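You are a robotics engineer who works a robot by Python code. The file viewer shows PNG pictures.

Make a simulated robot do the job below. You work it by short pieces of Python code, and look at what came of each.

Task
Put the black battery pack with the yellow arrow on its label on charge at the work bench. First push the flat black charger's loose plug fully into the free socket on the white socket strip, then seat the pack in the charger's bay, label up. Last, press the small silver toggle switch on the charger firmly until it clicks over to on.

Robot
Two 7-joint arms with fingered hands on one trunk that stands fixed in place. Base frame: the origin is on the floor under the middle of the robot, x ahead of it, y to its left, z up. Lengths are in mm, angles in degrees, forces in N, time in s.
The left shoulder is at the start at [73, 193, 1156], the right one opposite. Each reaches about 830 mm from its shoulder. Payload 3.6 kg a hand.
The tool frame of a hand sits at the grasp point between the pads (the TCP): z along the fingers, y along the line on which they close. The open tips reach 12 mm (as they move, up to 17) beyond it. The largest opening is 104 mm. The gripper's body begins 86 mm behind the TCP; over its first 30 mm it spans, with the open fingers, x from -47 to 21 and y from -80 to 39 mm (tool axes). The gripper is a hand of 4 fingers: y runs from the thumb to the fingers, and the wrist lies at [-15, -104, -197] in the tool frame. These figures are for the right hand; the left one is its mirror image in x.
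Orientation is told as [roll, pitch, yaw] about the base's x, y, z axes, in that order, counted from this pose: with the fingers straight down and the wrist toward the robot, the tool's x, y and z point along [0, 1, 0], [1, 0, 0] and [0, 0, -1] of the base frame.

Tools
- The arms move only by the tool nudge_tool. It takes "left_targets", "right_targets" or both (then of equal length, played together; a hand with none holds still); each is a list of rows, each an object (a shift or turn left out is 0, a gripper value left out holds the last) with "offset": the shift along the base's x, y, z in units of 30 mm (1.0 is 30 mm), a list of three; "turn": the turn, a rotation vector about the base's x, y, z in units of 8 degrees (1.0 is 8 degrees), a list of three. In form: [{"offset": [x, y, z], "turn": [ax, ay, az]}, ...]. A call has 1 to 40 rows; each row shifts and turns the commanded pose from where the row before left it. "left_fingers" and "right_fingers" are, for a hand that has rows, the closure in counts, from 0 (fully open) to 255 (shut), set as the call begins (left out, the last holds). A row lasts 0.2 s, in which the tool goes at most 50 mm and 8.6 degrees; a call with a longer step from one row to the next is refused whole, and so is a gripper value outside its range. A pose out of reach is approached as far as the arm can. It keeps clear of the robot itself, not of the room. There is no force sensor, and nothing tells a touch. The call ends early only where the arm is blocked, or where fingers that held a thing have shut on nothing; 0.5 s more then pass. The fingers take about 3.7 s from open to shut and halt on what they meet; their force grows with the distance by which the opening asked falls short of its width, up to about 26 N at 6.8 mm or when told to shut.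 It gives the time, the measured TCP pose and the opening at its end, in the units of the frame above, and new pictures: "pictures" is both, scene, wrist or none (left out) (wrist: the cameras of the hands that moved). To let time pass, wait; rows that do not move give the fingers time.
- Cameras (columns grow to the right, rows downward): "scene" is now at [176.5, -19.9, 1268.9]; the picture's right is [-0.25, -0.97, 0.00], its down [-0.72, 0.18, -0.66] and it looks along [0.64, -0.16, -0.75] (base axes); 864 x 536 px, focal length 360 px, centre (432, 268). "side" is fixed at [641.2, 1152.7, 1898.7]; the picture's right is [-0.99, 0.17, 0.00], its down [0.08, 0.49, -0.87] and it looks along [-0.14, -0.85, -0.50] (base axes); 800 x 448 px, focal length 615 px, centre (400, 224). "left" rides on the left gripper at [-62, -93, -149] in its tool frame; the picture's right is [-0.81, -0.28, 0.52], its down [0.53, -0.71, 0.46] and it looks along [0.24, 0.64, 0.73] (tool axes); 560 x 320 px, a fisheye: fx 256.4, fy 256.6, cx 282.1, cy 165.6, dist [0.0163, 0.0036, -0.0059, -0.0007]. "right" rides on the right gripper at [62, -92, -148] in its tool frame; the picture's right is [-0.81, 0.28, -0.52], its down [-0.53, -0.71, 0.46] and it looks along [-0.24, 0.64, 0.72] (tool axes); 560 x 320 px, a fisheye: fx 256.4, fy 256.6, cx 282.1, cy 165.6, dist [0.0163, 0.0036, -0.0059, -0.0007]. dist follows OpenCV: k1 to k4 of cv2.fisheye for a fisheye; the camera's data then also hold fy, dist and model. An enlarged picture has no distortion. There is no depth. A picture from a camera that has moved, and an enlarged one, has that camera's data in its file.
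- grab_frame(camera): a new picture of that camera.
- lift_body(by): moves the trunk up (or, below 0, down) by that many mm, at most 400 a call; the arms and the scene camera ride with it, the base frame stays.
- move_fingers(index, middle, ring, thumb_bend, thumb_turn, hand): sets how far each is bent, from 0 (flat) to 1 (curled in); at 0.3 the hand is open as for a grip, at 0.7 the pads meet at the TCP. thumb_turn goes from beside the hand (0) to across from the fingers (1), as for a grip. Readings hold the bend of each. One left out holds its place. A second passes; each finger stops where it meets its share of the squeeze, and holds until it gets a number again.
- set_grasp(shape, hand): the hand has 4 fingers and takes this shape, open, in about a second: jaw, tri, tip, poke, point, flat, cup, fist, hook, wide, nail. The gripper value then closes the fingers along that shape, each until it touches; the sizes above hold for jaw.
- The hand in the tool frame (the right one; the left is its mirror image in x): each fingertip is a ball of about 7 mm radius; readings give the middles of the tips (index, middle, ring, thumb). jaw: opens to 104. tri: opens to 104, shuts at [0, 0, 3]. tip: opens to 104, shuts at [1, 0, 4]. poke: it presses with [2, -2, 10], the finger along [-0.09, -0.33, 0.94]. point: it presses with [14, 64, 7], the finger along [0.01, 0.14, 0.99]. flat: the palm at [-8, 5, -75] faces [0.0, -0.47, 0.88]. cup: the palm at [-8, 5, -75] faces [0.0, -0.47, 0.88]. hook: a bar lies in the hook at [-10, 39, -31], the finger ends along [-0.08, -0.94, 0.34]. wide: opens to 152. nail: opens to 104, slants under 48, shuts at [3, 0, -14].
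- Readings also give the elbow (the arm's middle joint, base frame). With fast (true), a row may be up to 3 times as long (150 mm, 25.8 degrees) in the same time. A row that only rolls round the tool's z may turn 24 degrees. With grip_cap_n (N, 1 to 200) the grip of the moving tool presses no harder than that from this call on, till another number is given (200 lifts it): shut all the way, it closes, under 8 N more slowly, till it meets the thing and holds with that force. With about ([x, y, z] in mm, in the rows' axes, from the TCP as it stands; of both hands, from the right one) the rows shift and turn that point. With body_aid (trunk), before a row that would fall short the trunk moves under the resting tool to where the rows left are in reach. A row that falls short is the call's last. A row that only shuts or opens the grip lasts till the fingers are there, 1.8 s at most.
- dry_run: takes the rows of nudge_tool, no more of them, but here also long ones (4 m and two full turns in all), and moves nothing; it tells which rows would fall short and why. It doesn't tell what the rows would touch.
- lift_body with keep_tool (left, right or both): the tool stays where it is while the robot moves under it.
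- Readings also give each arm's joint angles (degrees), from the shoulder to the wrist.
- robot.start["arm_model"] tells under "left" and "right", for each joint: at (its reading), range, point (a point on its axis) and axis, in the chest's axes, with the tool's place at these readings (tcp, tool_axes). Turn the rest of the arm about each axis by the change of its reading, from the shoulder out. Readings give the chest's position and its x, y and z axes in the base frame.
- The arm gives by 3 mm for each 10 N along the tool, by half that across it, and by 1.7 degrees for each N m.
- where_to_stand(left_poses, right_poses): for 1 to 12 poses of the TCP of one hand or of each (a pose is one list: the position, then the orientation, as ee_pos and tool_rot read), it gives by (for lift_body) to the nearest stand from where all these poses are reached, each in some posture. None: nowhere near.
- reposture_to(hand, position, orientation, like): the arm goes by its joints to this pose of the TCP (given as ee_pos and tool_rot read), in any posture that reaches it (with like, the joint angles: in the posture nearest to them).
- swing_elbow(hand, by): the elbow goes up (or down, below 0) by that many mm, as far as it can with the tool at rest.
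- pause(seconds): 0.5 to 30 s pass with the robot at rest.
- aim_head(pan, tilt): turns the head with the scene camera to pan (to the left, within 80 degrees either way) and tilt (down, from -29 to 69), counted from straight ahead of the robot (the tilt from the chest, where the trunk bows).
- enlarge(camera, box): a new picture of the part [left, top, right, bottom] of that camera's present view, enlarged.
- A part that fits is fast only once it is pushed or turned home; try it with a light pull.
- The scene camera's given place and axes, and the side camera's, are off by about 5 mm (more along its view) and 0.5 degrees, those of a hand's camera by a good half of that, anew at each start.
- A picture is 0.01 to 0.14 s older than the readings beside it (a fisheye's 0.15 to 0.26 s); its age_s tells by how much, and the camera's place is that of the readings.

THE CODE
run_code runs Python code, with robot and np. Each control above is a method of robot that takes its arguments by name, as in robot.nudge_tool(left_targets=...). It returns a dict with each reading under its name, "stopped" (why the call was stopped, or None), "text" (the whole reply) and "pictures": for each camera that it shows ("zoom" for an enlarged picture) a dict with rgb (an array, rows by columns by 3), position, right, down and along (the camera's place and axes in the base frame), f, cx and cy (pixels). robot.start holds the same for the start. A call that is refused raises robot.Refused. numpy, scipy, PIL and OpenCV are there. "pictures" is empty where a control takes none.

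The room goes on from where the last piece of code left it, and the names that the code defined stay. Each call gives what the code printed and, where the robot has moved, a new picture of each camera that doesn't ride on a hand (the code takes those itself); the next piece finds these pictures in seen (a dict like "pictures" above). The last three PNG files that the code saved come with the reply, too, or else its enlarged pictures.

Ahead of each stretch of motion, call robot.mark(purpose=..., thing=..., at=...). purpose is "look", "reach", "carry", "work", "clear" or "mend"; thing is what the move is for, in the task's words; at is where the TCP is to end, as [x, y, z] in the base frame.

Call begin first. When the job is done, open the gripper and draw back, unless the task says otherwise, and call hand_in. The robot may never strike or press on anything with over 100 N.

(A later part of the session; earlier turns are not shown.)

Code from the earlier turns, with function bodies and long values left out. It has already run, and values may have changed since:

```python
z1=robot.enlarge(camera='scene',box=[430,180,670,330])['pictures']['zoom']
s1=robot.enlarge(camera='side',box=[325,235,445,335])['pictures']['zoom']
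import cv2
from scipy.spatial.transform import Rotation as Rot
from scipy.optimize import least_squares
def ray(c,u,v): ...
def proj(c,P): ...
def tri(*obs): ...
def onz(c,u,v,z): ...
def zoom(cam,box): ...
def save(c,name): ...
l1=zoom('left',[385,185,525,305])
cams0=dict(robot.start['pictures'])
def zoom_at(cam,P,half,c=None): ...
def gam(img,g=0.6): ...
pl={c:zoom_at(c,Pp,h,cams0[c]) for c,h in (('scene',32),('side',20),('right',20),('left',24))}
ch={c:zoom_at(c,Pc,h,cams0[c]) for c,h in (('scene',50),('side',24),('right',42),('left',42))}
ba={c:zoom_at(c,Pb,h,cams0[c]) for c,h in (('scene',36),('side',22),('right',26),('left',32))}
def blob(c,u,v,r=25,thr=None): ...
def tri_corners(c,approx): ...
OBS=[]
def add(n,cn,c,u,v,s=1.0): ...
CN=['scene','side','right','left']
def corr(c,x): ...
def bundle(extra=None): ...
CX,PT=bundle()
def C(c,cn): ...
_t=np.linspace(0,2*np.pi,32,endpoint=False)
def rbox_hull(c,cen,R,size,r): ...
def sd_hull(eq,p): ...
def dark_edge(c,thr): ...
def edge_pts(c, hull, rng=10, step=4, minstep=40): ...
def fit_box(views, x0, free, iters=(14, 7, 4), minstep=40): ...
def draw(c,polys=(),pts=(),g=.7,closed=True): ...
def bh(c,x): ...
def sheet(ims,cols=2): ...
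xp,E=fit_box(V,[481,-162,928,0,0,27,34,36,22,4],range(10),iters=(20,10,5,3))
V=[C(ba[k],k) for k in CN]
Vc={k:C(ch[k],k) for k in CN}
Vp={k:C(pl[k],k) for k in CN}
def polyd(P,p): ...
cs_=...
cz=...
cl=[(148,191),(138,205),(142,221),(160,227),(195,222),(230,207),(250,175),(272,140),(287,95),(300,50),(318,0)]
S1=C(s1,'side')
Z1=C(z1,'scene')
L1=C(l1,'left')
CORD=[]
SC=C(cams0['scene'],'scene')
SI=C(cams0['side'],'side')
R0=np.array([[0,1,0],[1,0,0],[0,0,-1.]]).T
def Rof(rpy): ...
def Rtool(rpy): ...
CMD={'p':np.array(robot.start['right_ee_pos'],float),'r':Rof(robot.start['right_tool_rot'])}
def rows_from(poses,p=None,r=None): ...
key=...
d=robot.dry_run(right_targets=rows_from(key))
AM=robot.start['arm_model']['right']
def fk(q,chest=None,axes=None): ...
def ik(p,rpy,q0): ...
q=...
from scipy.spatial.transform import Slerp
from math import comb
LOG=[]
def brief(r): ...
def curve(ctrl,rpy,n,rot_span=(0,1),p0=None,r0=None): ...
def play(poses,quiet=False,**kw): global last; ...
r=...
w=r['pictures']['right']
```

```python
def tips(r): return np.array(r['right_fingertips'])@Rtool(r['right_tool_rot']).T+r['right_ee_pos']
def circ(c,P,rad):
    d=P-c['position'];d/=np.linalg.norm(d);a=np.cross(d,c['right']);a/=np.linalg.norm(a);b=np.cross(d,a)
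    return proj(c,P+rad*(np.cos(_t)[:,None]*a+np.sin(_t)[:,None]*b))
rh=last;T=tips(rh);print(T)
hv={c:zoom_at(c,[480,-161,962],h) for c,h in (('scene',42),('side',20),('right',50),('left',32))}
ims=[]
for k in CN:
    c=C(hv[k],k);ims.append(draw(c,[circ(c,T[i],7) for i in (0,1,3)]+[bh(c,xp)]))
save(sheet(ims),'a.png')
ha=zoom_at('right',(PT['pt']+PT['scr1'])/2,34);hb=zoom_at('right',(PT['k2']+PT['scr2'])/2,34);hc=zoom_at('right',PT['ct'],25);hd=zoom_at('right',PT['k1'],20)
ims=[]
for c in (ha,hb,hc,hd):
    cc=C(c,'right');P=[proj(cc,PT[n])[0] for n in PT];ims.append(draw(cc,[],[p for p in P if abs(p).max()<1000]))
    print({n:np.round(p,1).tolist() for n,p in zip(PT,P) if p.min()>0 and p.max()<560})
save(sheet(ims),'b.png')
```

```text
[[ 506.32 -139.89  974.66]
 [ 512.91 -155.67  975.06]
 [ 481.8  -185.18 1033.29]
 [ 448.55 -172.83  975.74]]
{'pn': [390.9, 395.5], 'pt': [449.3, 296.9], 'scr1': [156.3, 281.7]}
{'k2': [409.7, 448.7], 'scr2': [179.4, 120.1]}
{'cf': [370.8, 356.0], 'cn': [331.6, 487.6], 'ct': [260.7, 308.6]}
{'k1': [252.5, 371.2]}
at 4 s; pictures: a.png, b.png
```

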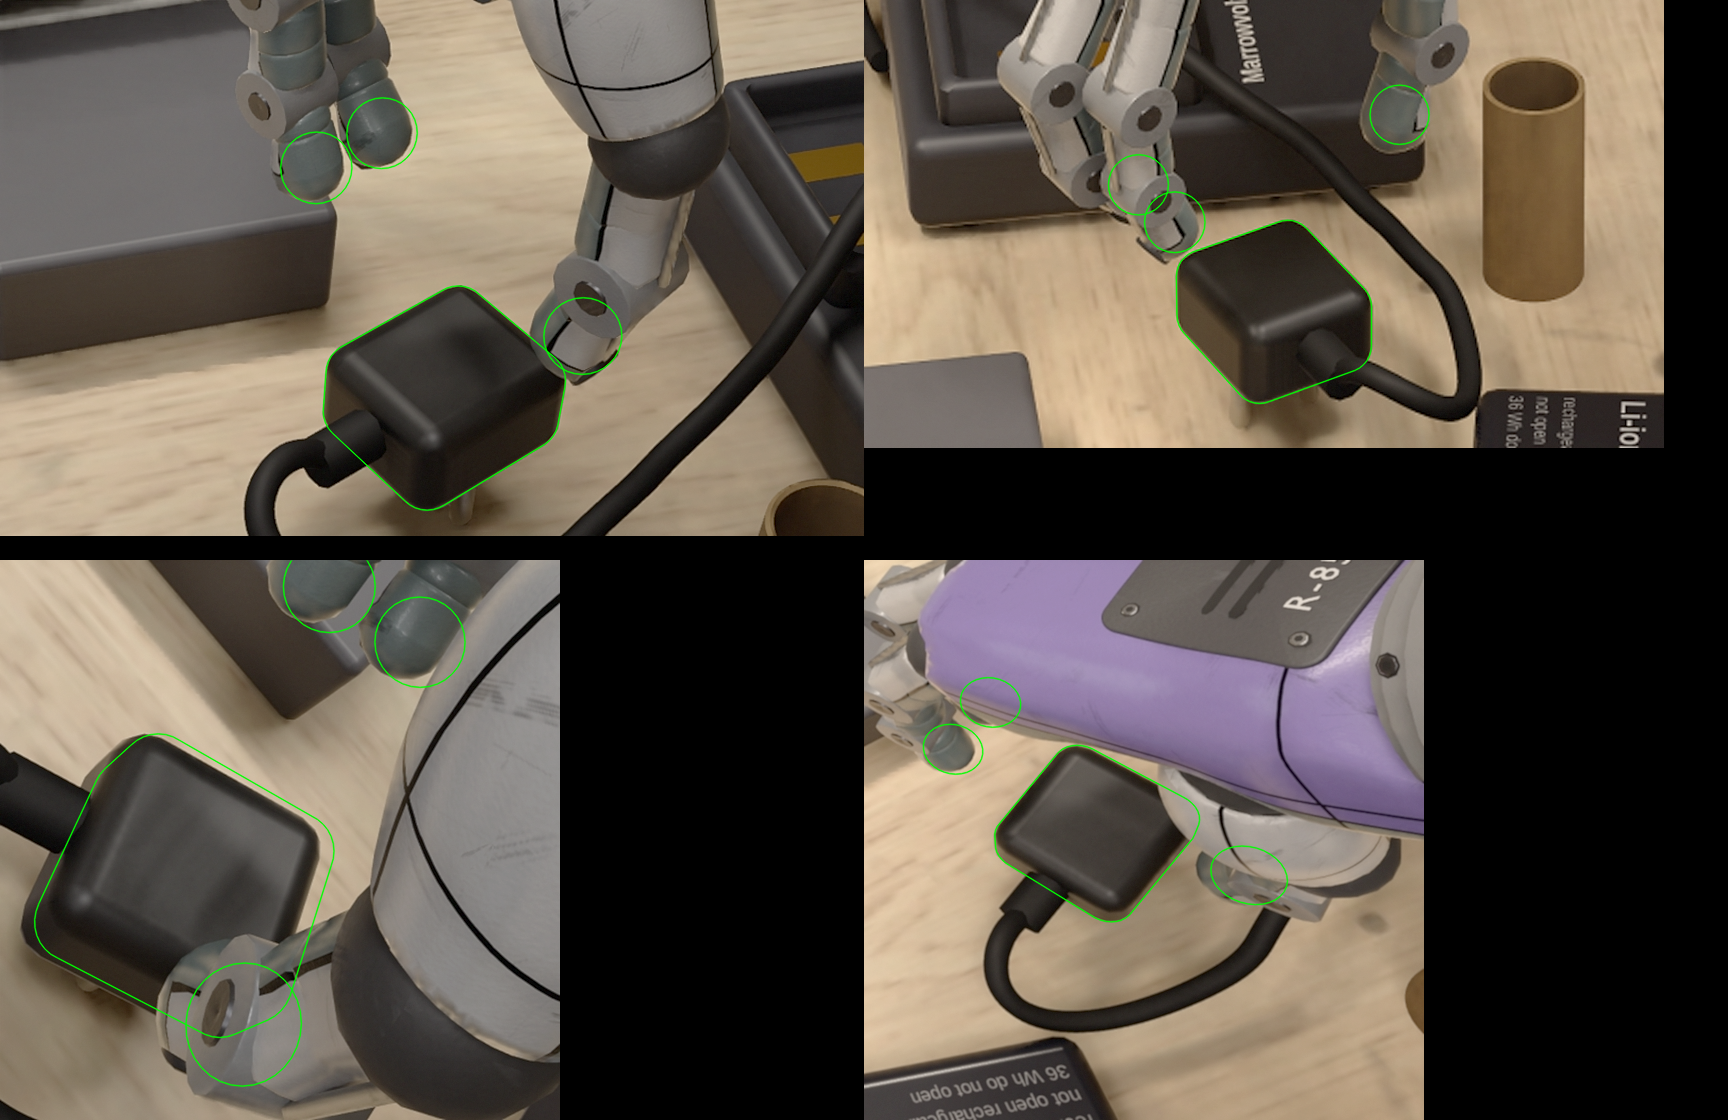

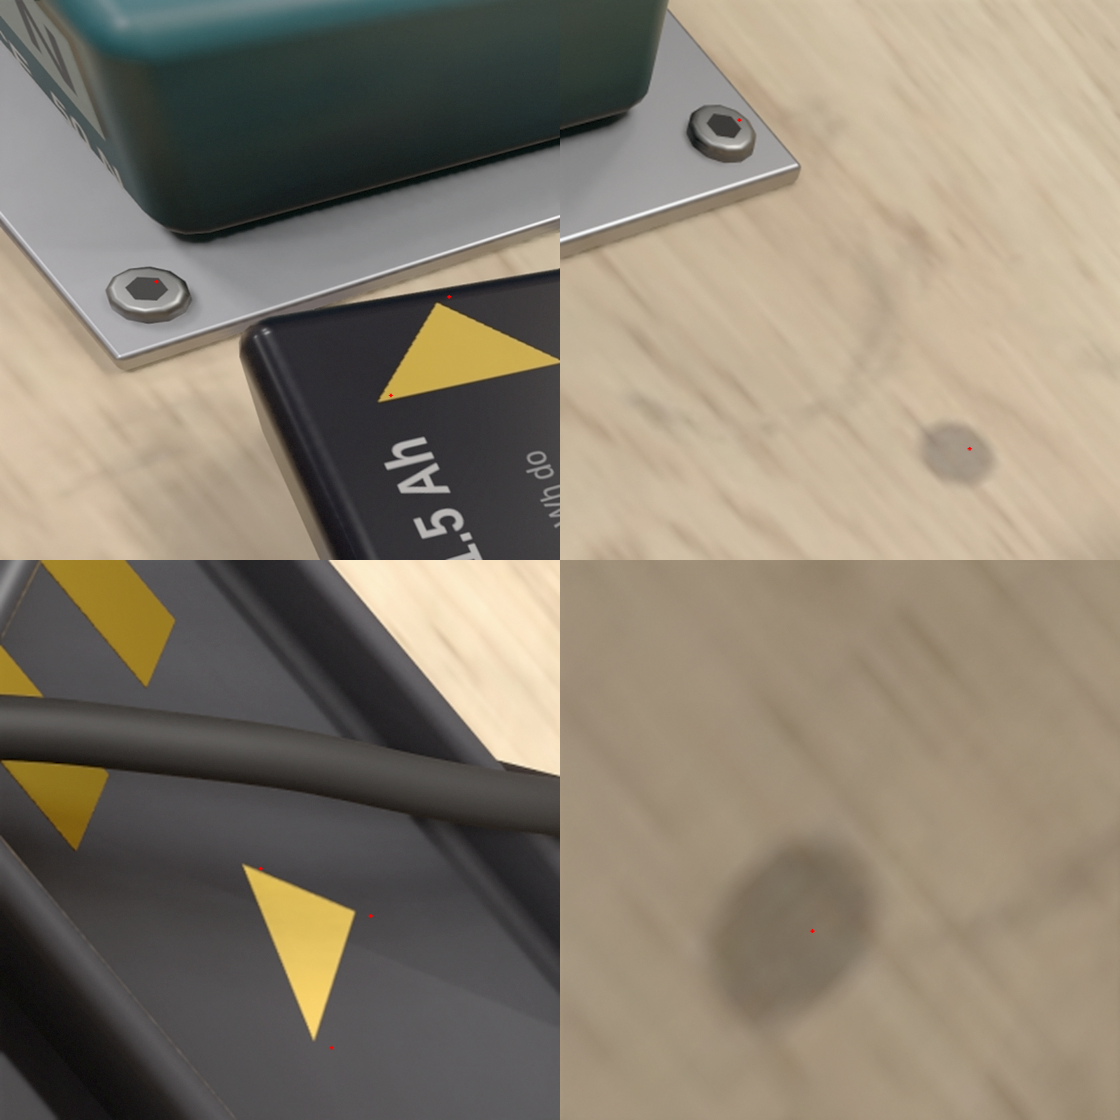

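```python
add('pt','right',ha,436.5,302.5,1.5);add('pn','right',ha,378,402,1.5);add('scr1','right',ha,146.5,289,1.5)
add('scr2','right',hb,163.5,125.5,1.5);add('k2','right',hb,397,454,4);add('k1','right',hd,232,370,8)
for n,p in zip(('ct','cn','cf'),tri_corners(hc,[(243,304),(314,481),(355,352)])): add(n,'right',hc,*p)
def vkey(cn,c): return (cn,)+tuple(np.round(np.r_[c['position'],c['along']*100],2))
def bundle2(verbose=True):
    names=sorted({o[0] for o in OBS});keys=sorted({vkey(o[1],o[2]) for o in OBS if o[1]!='side'})
    P0=np.array([PT[n] if n in PT else tri(*[(o[2],o[3],o[4]) for o in OBS if o[0]==n])[0] for n in names])
    sig=np.array([[3,3,5,.3,.3,.3]]*2+[[1.7,1.7,2.7,.18,.18,.18]]*2);sv=np.array([.25]*3+[.04]*3);nk=len(keys)*6
    KI=[keys.index(vkey(o[1],o[2])) if o[1]!='side' else -1 for o in OBS]
    def res(x,full=False):
        cx=x[:24].reshape(4,6);vx=x[24:24+nk].reshape(-1,6);P=dict(zip(names,x[24+nk:].reshape(-1,3)))
        r=[(cx/sig).ravel(),(vx/sv).ravel()];cache={}
        for (n,cn,c,u,v,s),ki in zip(OBS,KI):
            if id(c) not in cache: cache[id(c)]=corr(c,cx[CN.index(cn)]+(vx[ki] if ki>=0 else 0))
            e=(proj(cache[id(c)],P[n])[0]-[u,v]);r.append(e/np.hypot(s*.7,c['f']*1e-4))
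            if full and np.abs(r[-1]).max()>2: print(n,cn,e)
        r.append(np.array([P['hf'][2]-P['hn'][2],P['pt'][2]-P['pn'][2],P['pt'][2]-P['pf'][2],P['ct'][2]-P['cn'][2],P['ct'][2]-P['cf'][2],P['k1'][2]-P['k2'][2],P['scr1'][2]-P['scr2'][2]])/.1)
        return np.concatenate(r)
    s=least_squares(res,np.r_[np.concatenate([CX[k] for k in CN]),np.zeros(nk),P0.ravel()]);res(s.x,True)
    sd=np.sqrt(np.diag(np.linalg.inv(s.jac.T@s.jac)));print('cost',s.cost);o=24+nk
    if verbose:
        for i,n in enumerate(names): print(n,s.x[o+3*i:o+3+3*i],sd[o+3*i:o+3+3*i])
    print(s.x[:24].reshape(4,6));print(s.x[24:o].reshape(-1,6))
    return dict(zip(CN,s.x[:24].reshape(4,6))),dict(zip(keys,s.x[24:o].reshape(-1,6))),dict(zip(names,s.x[o:].reshape(-1,3)))
CX,VX,PT=bundle2()
def C(c,cn): return corr(c,CX[cn]+VX.get(vkey(cn,c),0))
V=[C(pl[k],k) for k in CN]+[C(hv['right'],'right')]
x0=xp.copy();x0[:3]+=PT['pinN']-[472.45,-167.44,898.5]
xp,E=fit_box(V,x0,range(10),iters=(8,4,3))
print('plug in tool',Rtool(rh['right_tool_rot']).T@(xp[:3]-rh['right_ee_pos']))
ims=[]
for k in CN:
    c=C(hv[k],k);ims.append(draw(c,[circ(c,T[i],7) for i in (0,1,3)]+[bh(c,xp)]))
save(sheet(ims),'a.png')
```

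```text
cost 23.771361479971812
cf [ 526.86 -321.09  928.43] [1.66 1.35 1.74]
cn [ 510.38 -320.91  928.41] [1.64 1.33 1.74]
ct [ 518.85 -304.66  928.4 ] [1.64 1.33 1.74]
hf [ 691.   -488.31  956.73] [1.97 1.61 1.88]
hn [ 671.86 -488.26  956.73] [1.94 1.6  1.88]
k1 [ 381.06 -167.12  897.1 ] [1.43 1.21 1.77]
k2 [529.35 -53.06 897.09] [1.61 1.25 1.77]
pf [442.22 -43.71 930.99] [1.41 1.14 1.66]
pinN [ 472.08 -168.75  896.66] [1.58 1.26 1.81]
pn [417.54 -38.43 930.99] [1.38 1.13 1.66]
pt [432.97 -26.26 930.99] [1.4  1.14 1.66]
scr1 [408.76   8.5  903.27] [1.37 1.17 1.73]
scr2 [531.38   8.92 903.28] [1.58 1.23 1.73]
tog [ 445.66 -352.25  953.33] [1.62 1.39 1.81]
tube [ 409.22 -211.43  953.03] [1.48 1.23 1.74]
[[-2.99 -0.84  0.    0.17  0.02 -0.51]
 [ 1.43 -1.42 -4.09 -0.17 -0.15 -0.07]
 [ 1.63  1.39  2.52 -0.11  0.12 -0.16]
 [ 1.44  0.71 -2.61 -0.23  0.08  0.11]]
[[ 0.03  0.02 -0.02 -0.01  0.    0.01]
 [-0.12  0.09 -0.01  0.01 -0.01 -0.08]
 [ 0.16 -0.06  0.03 -0.02  0.02  0.08]
 [-0.02 -0.01  0.    0.    0.   -0.01]]
fit [ 480.6  -163.72  928.03   -1.63    0.2    22.04   36.13   40.27   24.37    6.48] med res 0.5164435017436233 [184, 117, 151, 153, 132]
plug in tool [-4.45 -0.06 50.47]
at 4 s; pictures: a.png
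```

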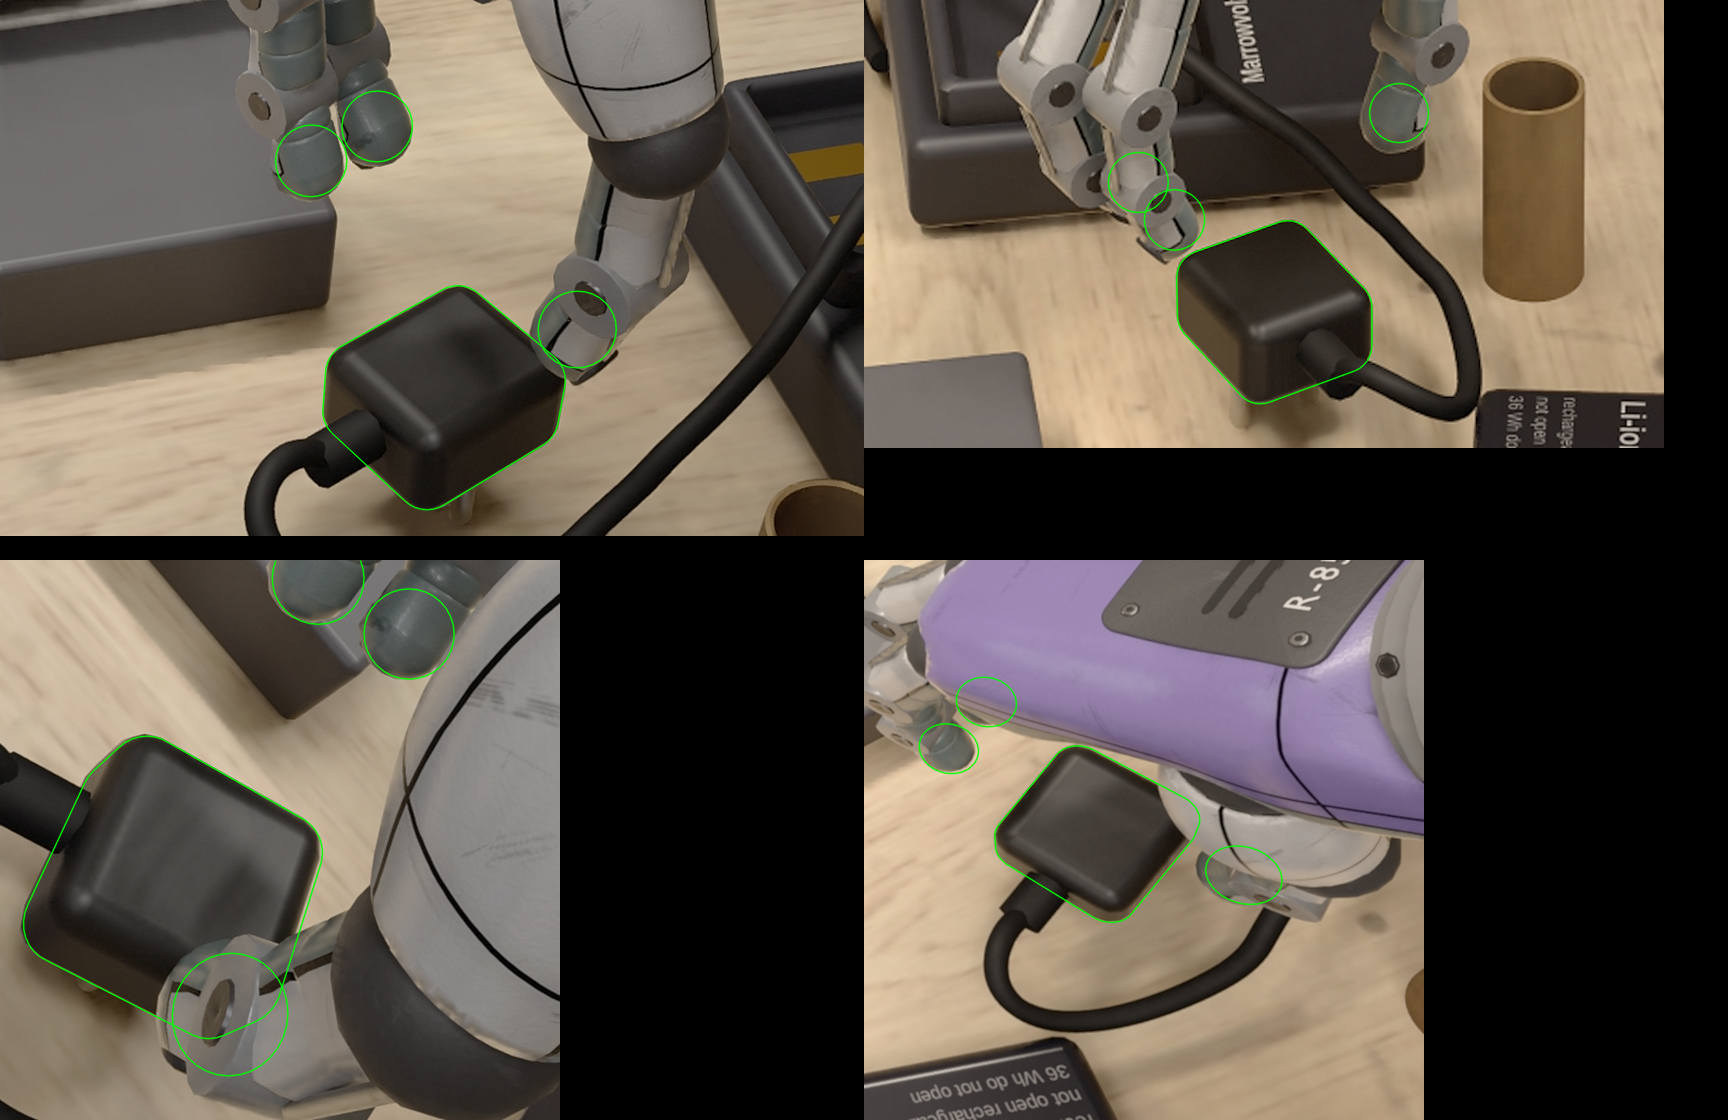

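```python
r=play(curve([[481.2,-163.6,965],[481.2,-163.6,935.3]],[0,0,22.0],6),right_fingers=143)
T=tips(r)
hv={c:zoom_at(c,[480,-163,928],h) for c,h in (('scene',32),('side',18),('right',50),('left',28))}
ims=[]
for k in CN:
    c=C(hv[k],k);ims.append(draw(c,[circ(c,T[i],7) for i in (0,1,3)]+[bh(c,xp)]))
save(sheet(ims),'a.png')
print('plug in tool',Rtool(r['right_tool_rot']).T@(xp[:3]-r['right_ee_pos']))
```

```text
stopped None
  time_s 5.4
  right_ee_pos [480.3, -162.9, 935.8]
  right_tool_rot [0.0, -0.1, 22.0]
  right_grip_width 45.5
  right_bend [0.53, 0.52, 0.95, 0.52, 1.0]
  right_fingertips [[8.0, 30.3, 4.9], [-9.4, 30.7, 3.6], [-24.8, -6.8, -54.8], [0.1, -30.1, 2.9]]
  right_joint angles [-38.6, 119.2, 58.9, 127.5, 60.0, -49.7, 57.0]
  right_elbow [235.0, -453.1, 1208.2]
  chest position [55.7, 0.5, 1166.5]
  cmd [ 481.2 -163.6  935.3] [ 0.  0. 22.]
plug in tool [-0.87 -0.04  7.77]
at 5 s; pictures: scene, side, a.png
```

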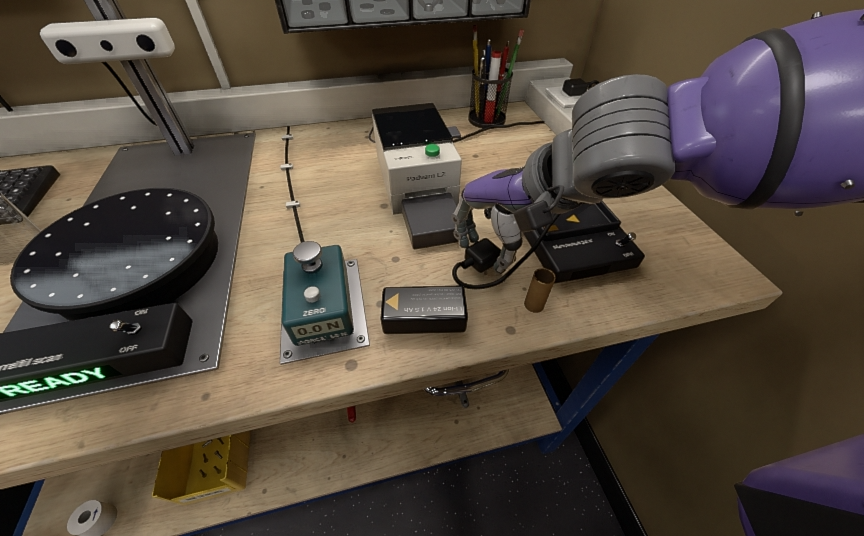

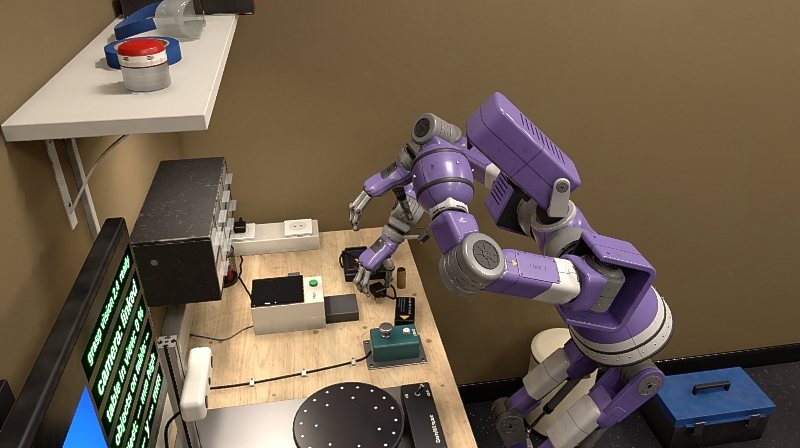

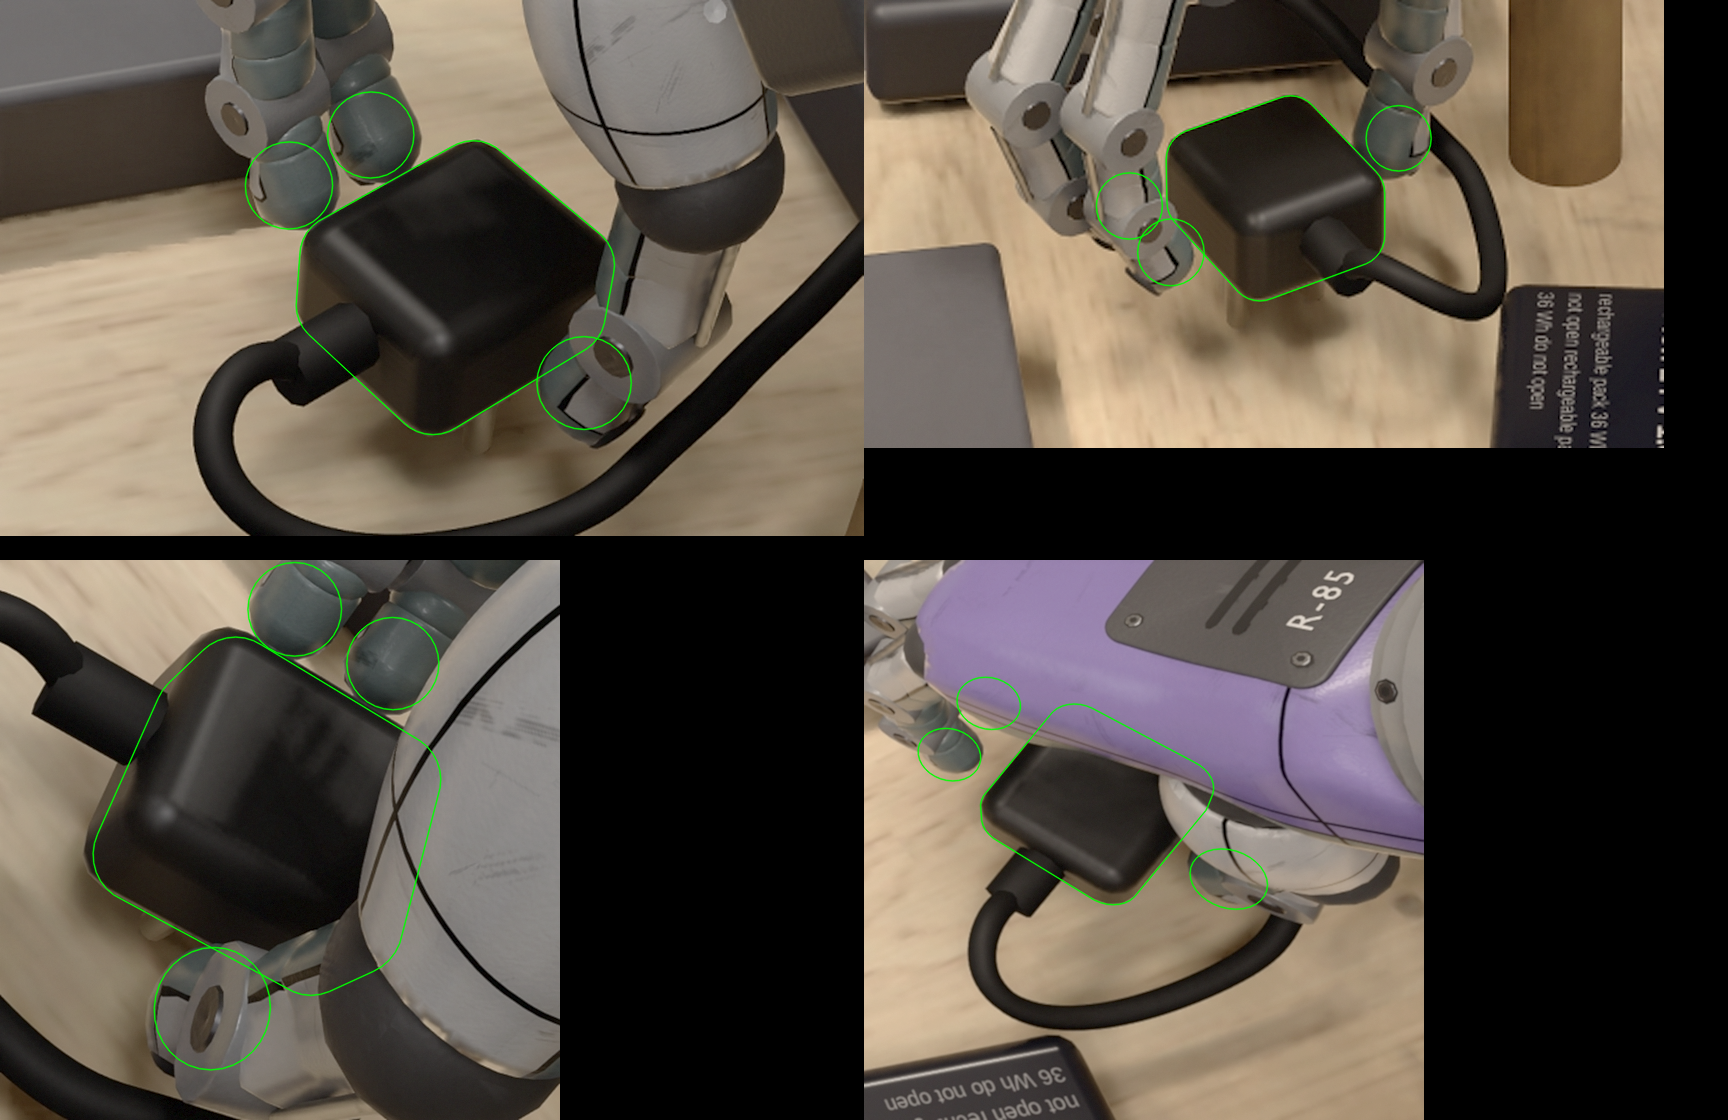

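```python
r=play([(CMD['p']+[0,0.3,-2.5],CMD['r'])],quiet=True)
r=play([(CMD['p'],CMD['r'])]*2,right_fingers=255)
T=tips(r)
hv={c:zoom_at(c,[480,-163,928],h) for c,h in (('scene',32),('side',18),('right',50),('left',28))}
V=[C(hv[k],k) for k in CN]
xg,E=fit_box(V,xp,range(6),iters=(15,8,4,3),minstep=30)
save(sheet([draw(c,[circ(c,T[i],7) for i in (0,1,3)]+[bh(c,xg)],e) for c,e in zip(V,E)]),'a.png')
print('plug in tool',Rtool(r['right_tool_rot']).T@(xg[:3]-r['right_ee_pos']))
```

```text
stopped None
  time_s 7.5
  right_ee_pos [479.9, -164.8, 933.0]
  right_tool_rot [-0.1, -0.1, 22.0]
  right_grip_width 28.6
  right_bend [0.59, 0.59, 1.0, 0.57, 1.0]
  right_fingertips [[8.6, 21.0, 4.0], [-8.7, 22.6, 2.8], [-25.4, -6.8, -61.4], [-0.2, -22.2, 3.4]]
  right_joint angles [-38.9, 119.2, 58.8, 127.7, 59.4, -49.6, 57.5]
  right_elbow [239.5, -453.5, 1205.2]
  chest position [55.8, 0.5, 1166.5]
  cmd [ 481.2 -163.3  932.8] [ 0.  0. 22.]
fit [ 480.73 -163.78  928.49    0.4     0.47   22.29   36.13   40.27   24.37    6.48] med res 0.6789480723826529 [107, 76, 57, 62]
plug in tool [0.65 1.14 4.51]
at 8 s; pictures: scene, side, a.png
```

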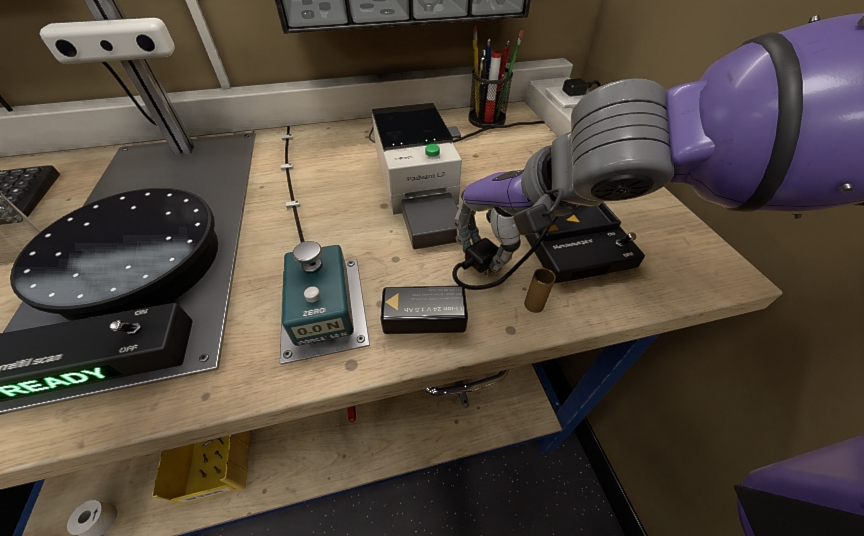

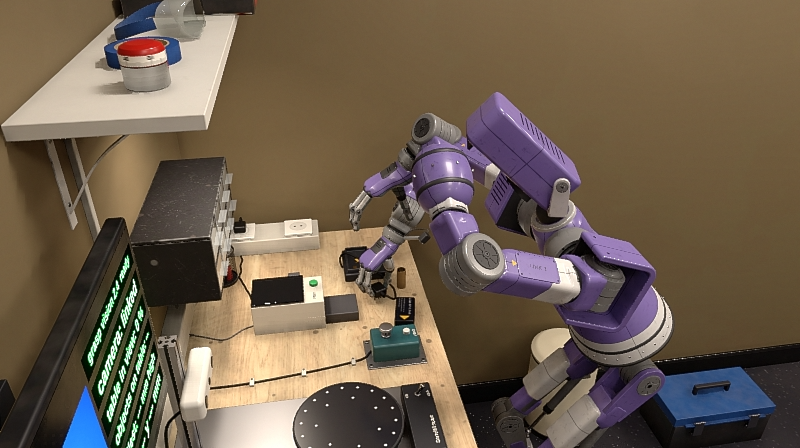

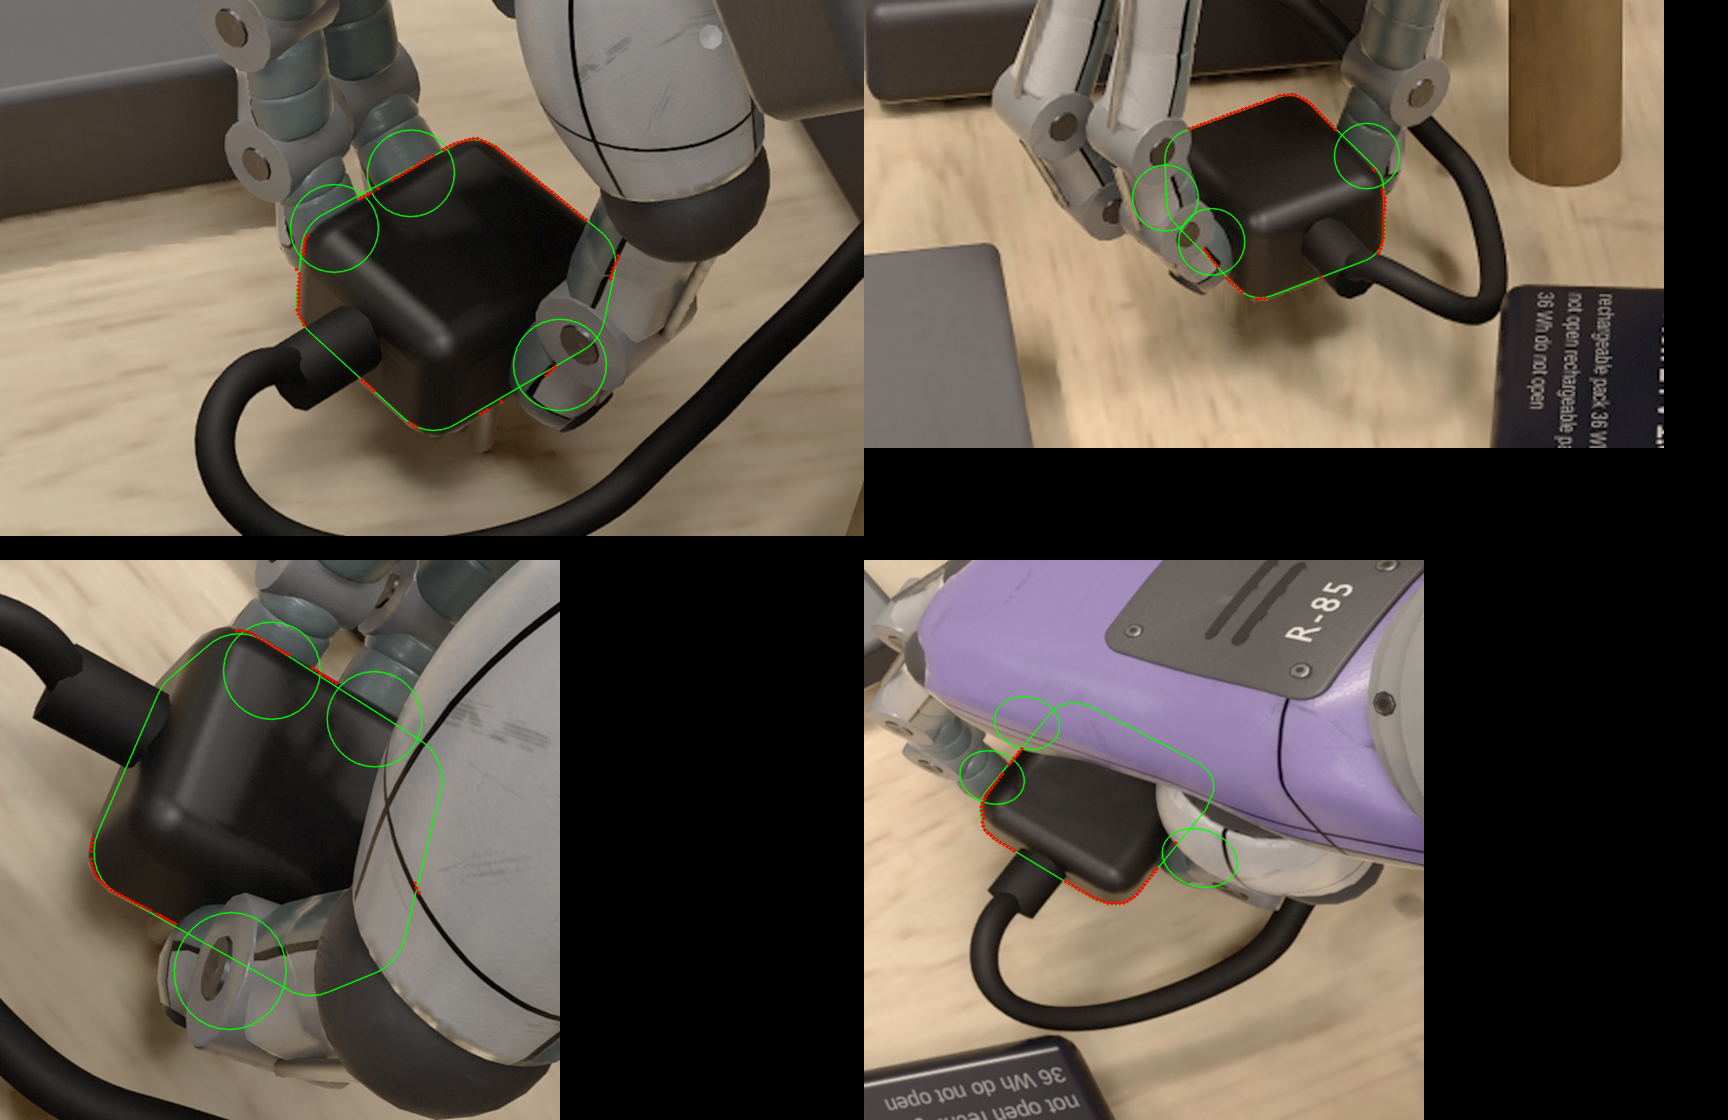

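```python
SOCK=(PT['hf']+PT['hn'])/2;print(SOCK)
path=curve([[481,-163,1040],[550,-190,1060],[700,-280,1040],[681,-489,1050],[681,-489,1005]],[0,0,0],22,(.15,.85))
print(np.array([p for p,_ in path]))
d=robot.dry_run(right_targets=rows_from(path));print(d['text'])
assert 'every row is in reach' in d['text']
robot.mark(purpose='carry',thing="charger's loose plug",at=[681,-489,1005])
r=play(path,pictures='wrist')
T=tips(r)
hv={c:zoom_at(c,SOCK+[0,0,27],h) for c,h in (('scene',26),('side',17),('right',55),('left',22))}
V=[C(hv[k],k) for k in CN]
x0=xg.copy();x0[:3]=np.array(r['right_ee_pos'])+Rtool(r['right_tool_rot'])@[.65,1.1,4.5];x0[3:6]=r['right_tool_rot']
save(sheet([draw(c,[bh(c,x0)],proj(c,[PT['hf'],PT['hn']])) for c in V]),'a.png')
```

```text
[ 681.43 -488.28  956.73]
[[ 481.22 -163.3   935.66]
 [ 481.5  -163.4   943.87]
 [ 482.79 -163.91  956.82]
 [ 486.51 -165.54  973.64]
 [ 494.75 -169.58  992.54]
 [ 509.09 -177.61 1010.29]
 [ 528.45 -190.28 1023.98]
 [ 550.27 -207.13 1033.21]
 [ 572.52 -227.48 1038.94]
 [ 593.93 -250.72 1042.17]
 [ 613.66 -276.27 1043.61]
 [ 631.13 -303.45 1043.76]
 [ 645.96 -331.54 1042.92]
 [ 658.   -359.74 1041.29]
 [ 667.24 -387.24 1038.96]
 [ 673.85 -413.2  1035.95]
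 [ 678.12 -436.8  1032.18]
 [ 680.44 -457.21 1027.52]
 [ 681.29 -473.5  1021.76]
 [ 681.25 -484.42 1014.74]
 [ 681.03 -488.65 1007.83]
 [ 681.   -489.   1005.  ]]
every row is in reach
right fingertips at the last pose, as now bent (base frame): [[701.0, -480.0, 1001.0], [702.0, -498.0, 1002.0], [673.0, -514.0, 1067.0], [657.0, -489.0, 1002.0]]
  stopped None
  time_s 12.3
  right_ee_pos [679.8, -489.2, 1004.5]
  right_tool_rot [-0.1, 0.1, 0.0]
  right_grip_width 28.4
  right_bend [0.59, 0.59, 1.0, 0.57, 1.0]
  right_fingertips [[7.7, 22.1, 4.4], [-8.7, 22.6, 2.8], [-25.1, -4.3, -65.7], [1.5, -23.4, 2.9]]
  right_joint angles [-50.8, 134.0, 73.7, 31.2, 112.4, -56.1, -18.9]
  right_elbow [306.1, -398.8, 1192.9]
  chest position [55.9, 0.5, 1166.2]
  cmd [ 681. -489. 1005.] [0. 0. 0.]
at 12 s; pictures: scene, side, a.png
```

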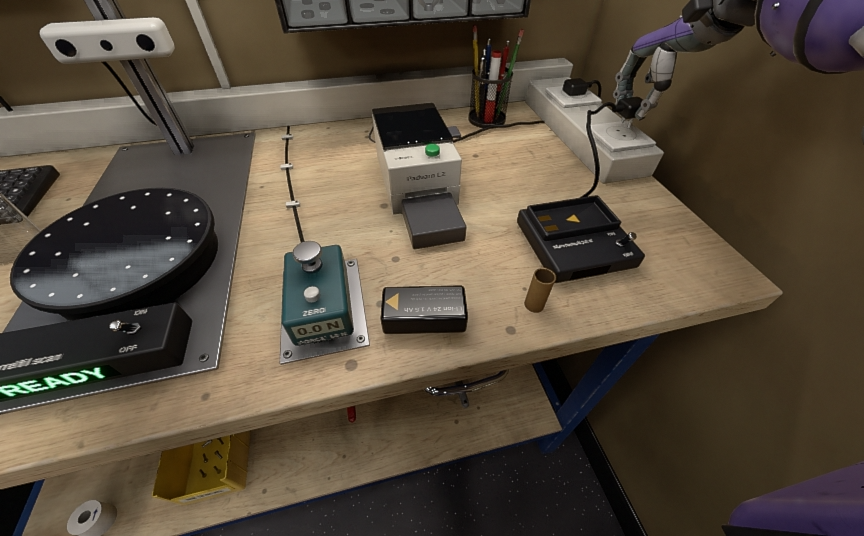

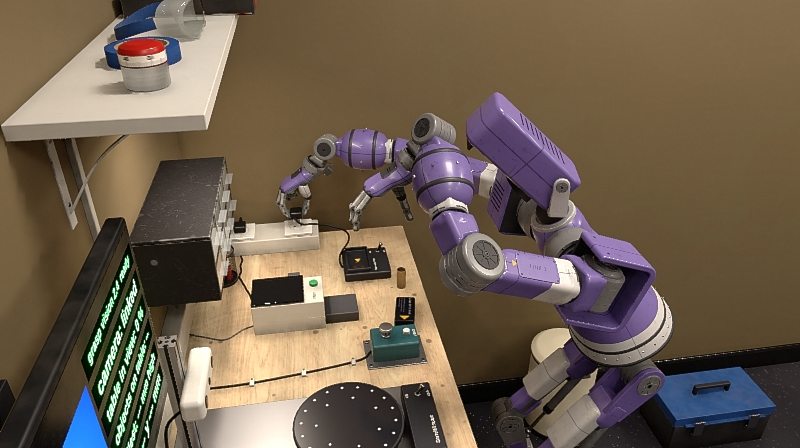

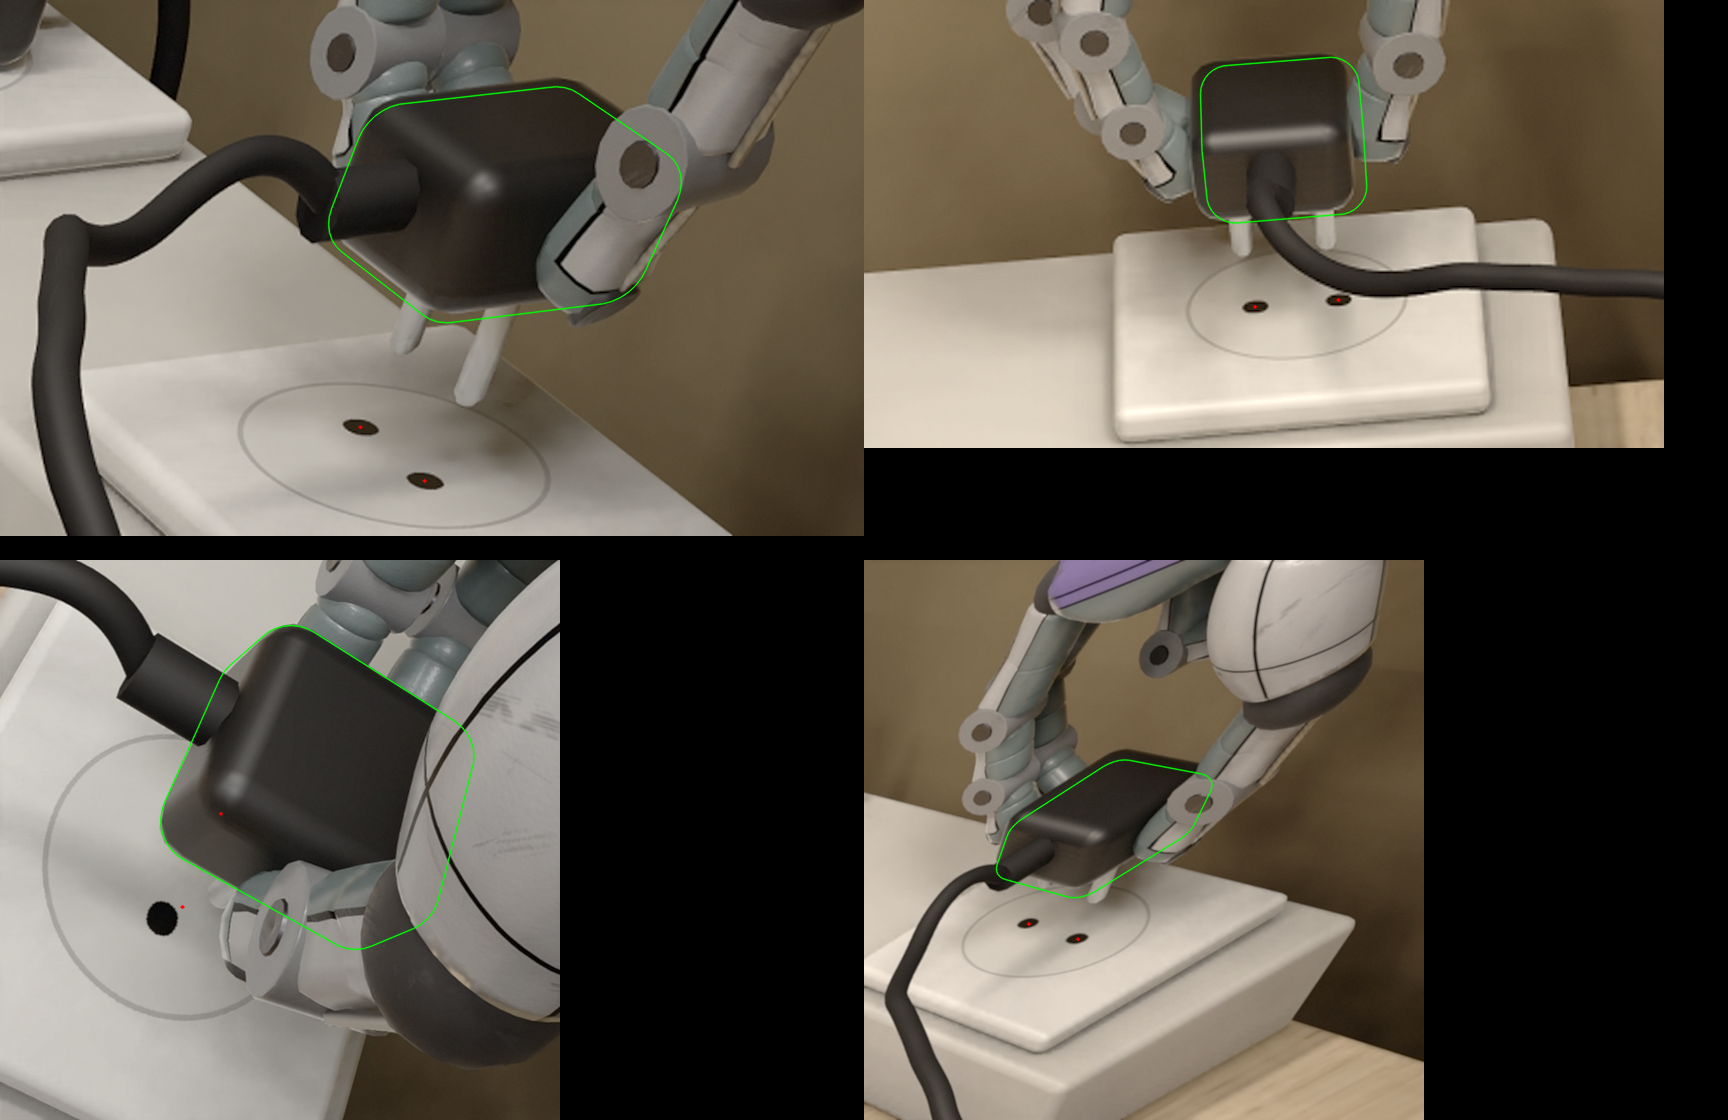

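```python
Vs=[V[0],V[1],V[3]]
pf=tri((V[0],405,340),(V[1],377.5,246));pn=tri((V[0],468,392),(V[1],461.5,240),(V[3],231.5,336))
print(pf,pn)
x1=x0.copy();x1[:3]=(pf[0]+pn[0])/2+[0,0,28.8];x1[6:]=[36,40.1,24.2,6.3]
x1,E=fit_box(Vs,x1,range(6),iters=(8,4,3),minstep=22)
def pins(x,d=28.8):
    R=Rof(x[3:6]).as_matrix();return [x[:3]+R@[s*9.5,0,-d] for s in (1,-1)]
print(pins(x1))
hp={c:zoom_at(c,SOCK+[0,0,12],h) for c,h in (('scene',14),('side',9),('left',10))}
Vp=[C(hp[k],k) for k in hp]
save(sheet([draw(c,[bh(c,x1)]+[circ(c,p,2.2) for p in pins(x1)],e) for c,e in zip(Vs,E)]),'a.png')
save(sheet([draw(c,[circ(c,p,2.2) for p in pins(x1)]+[proj(c,[p,q]) for p,q in zip(pins(x1),pins(x1,12))],proj(c,[PT['hf'],PT['hn']]),g=1.3) for c in Vp]),'b.png')
```

```text
(array([ 692.81, -491.75,  971.15]), array([0.04, 0.04])) (array([ 674.08, -491.39,  971.59]), array([0.47, 0.61, 1.02]))
fit [ 684.29 -491.58  999.87   -0.83    0.9    -1.2    36.     40.1    24.2     6.3 ] med res 1.1366762444311433 [153, 116, 99]
[array([ 693.33, -492.19,  970.93]), array([ 674.33, -491.79,  971.23])]
at 12 s; pictures: a.png, b.png
```

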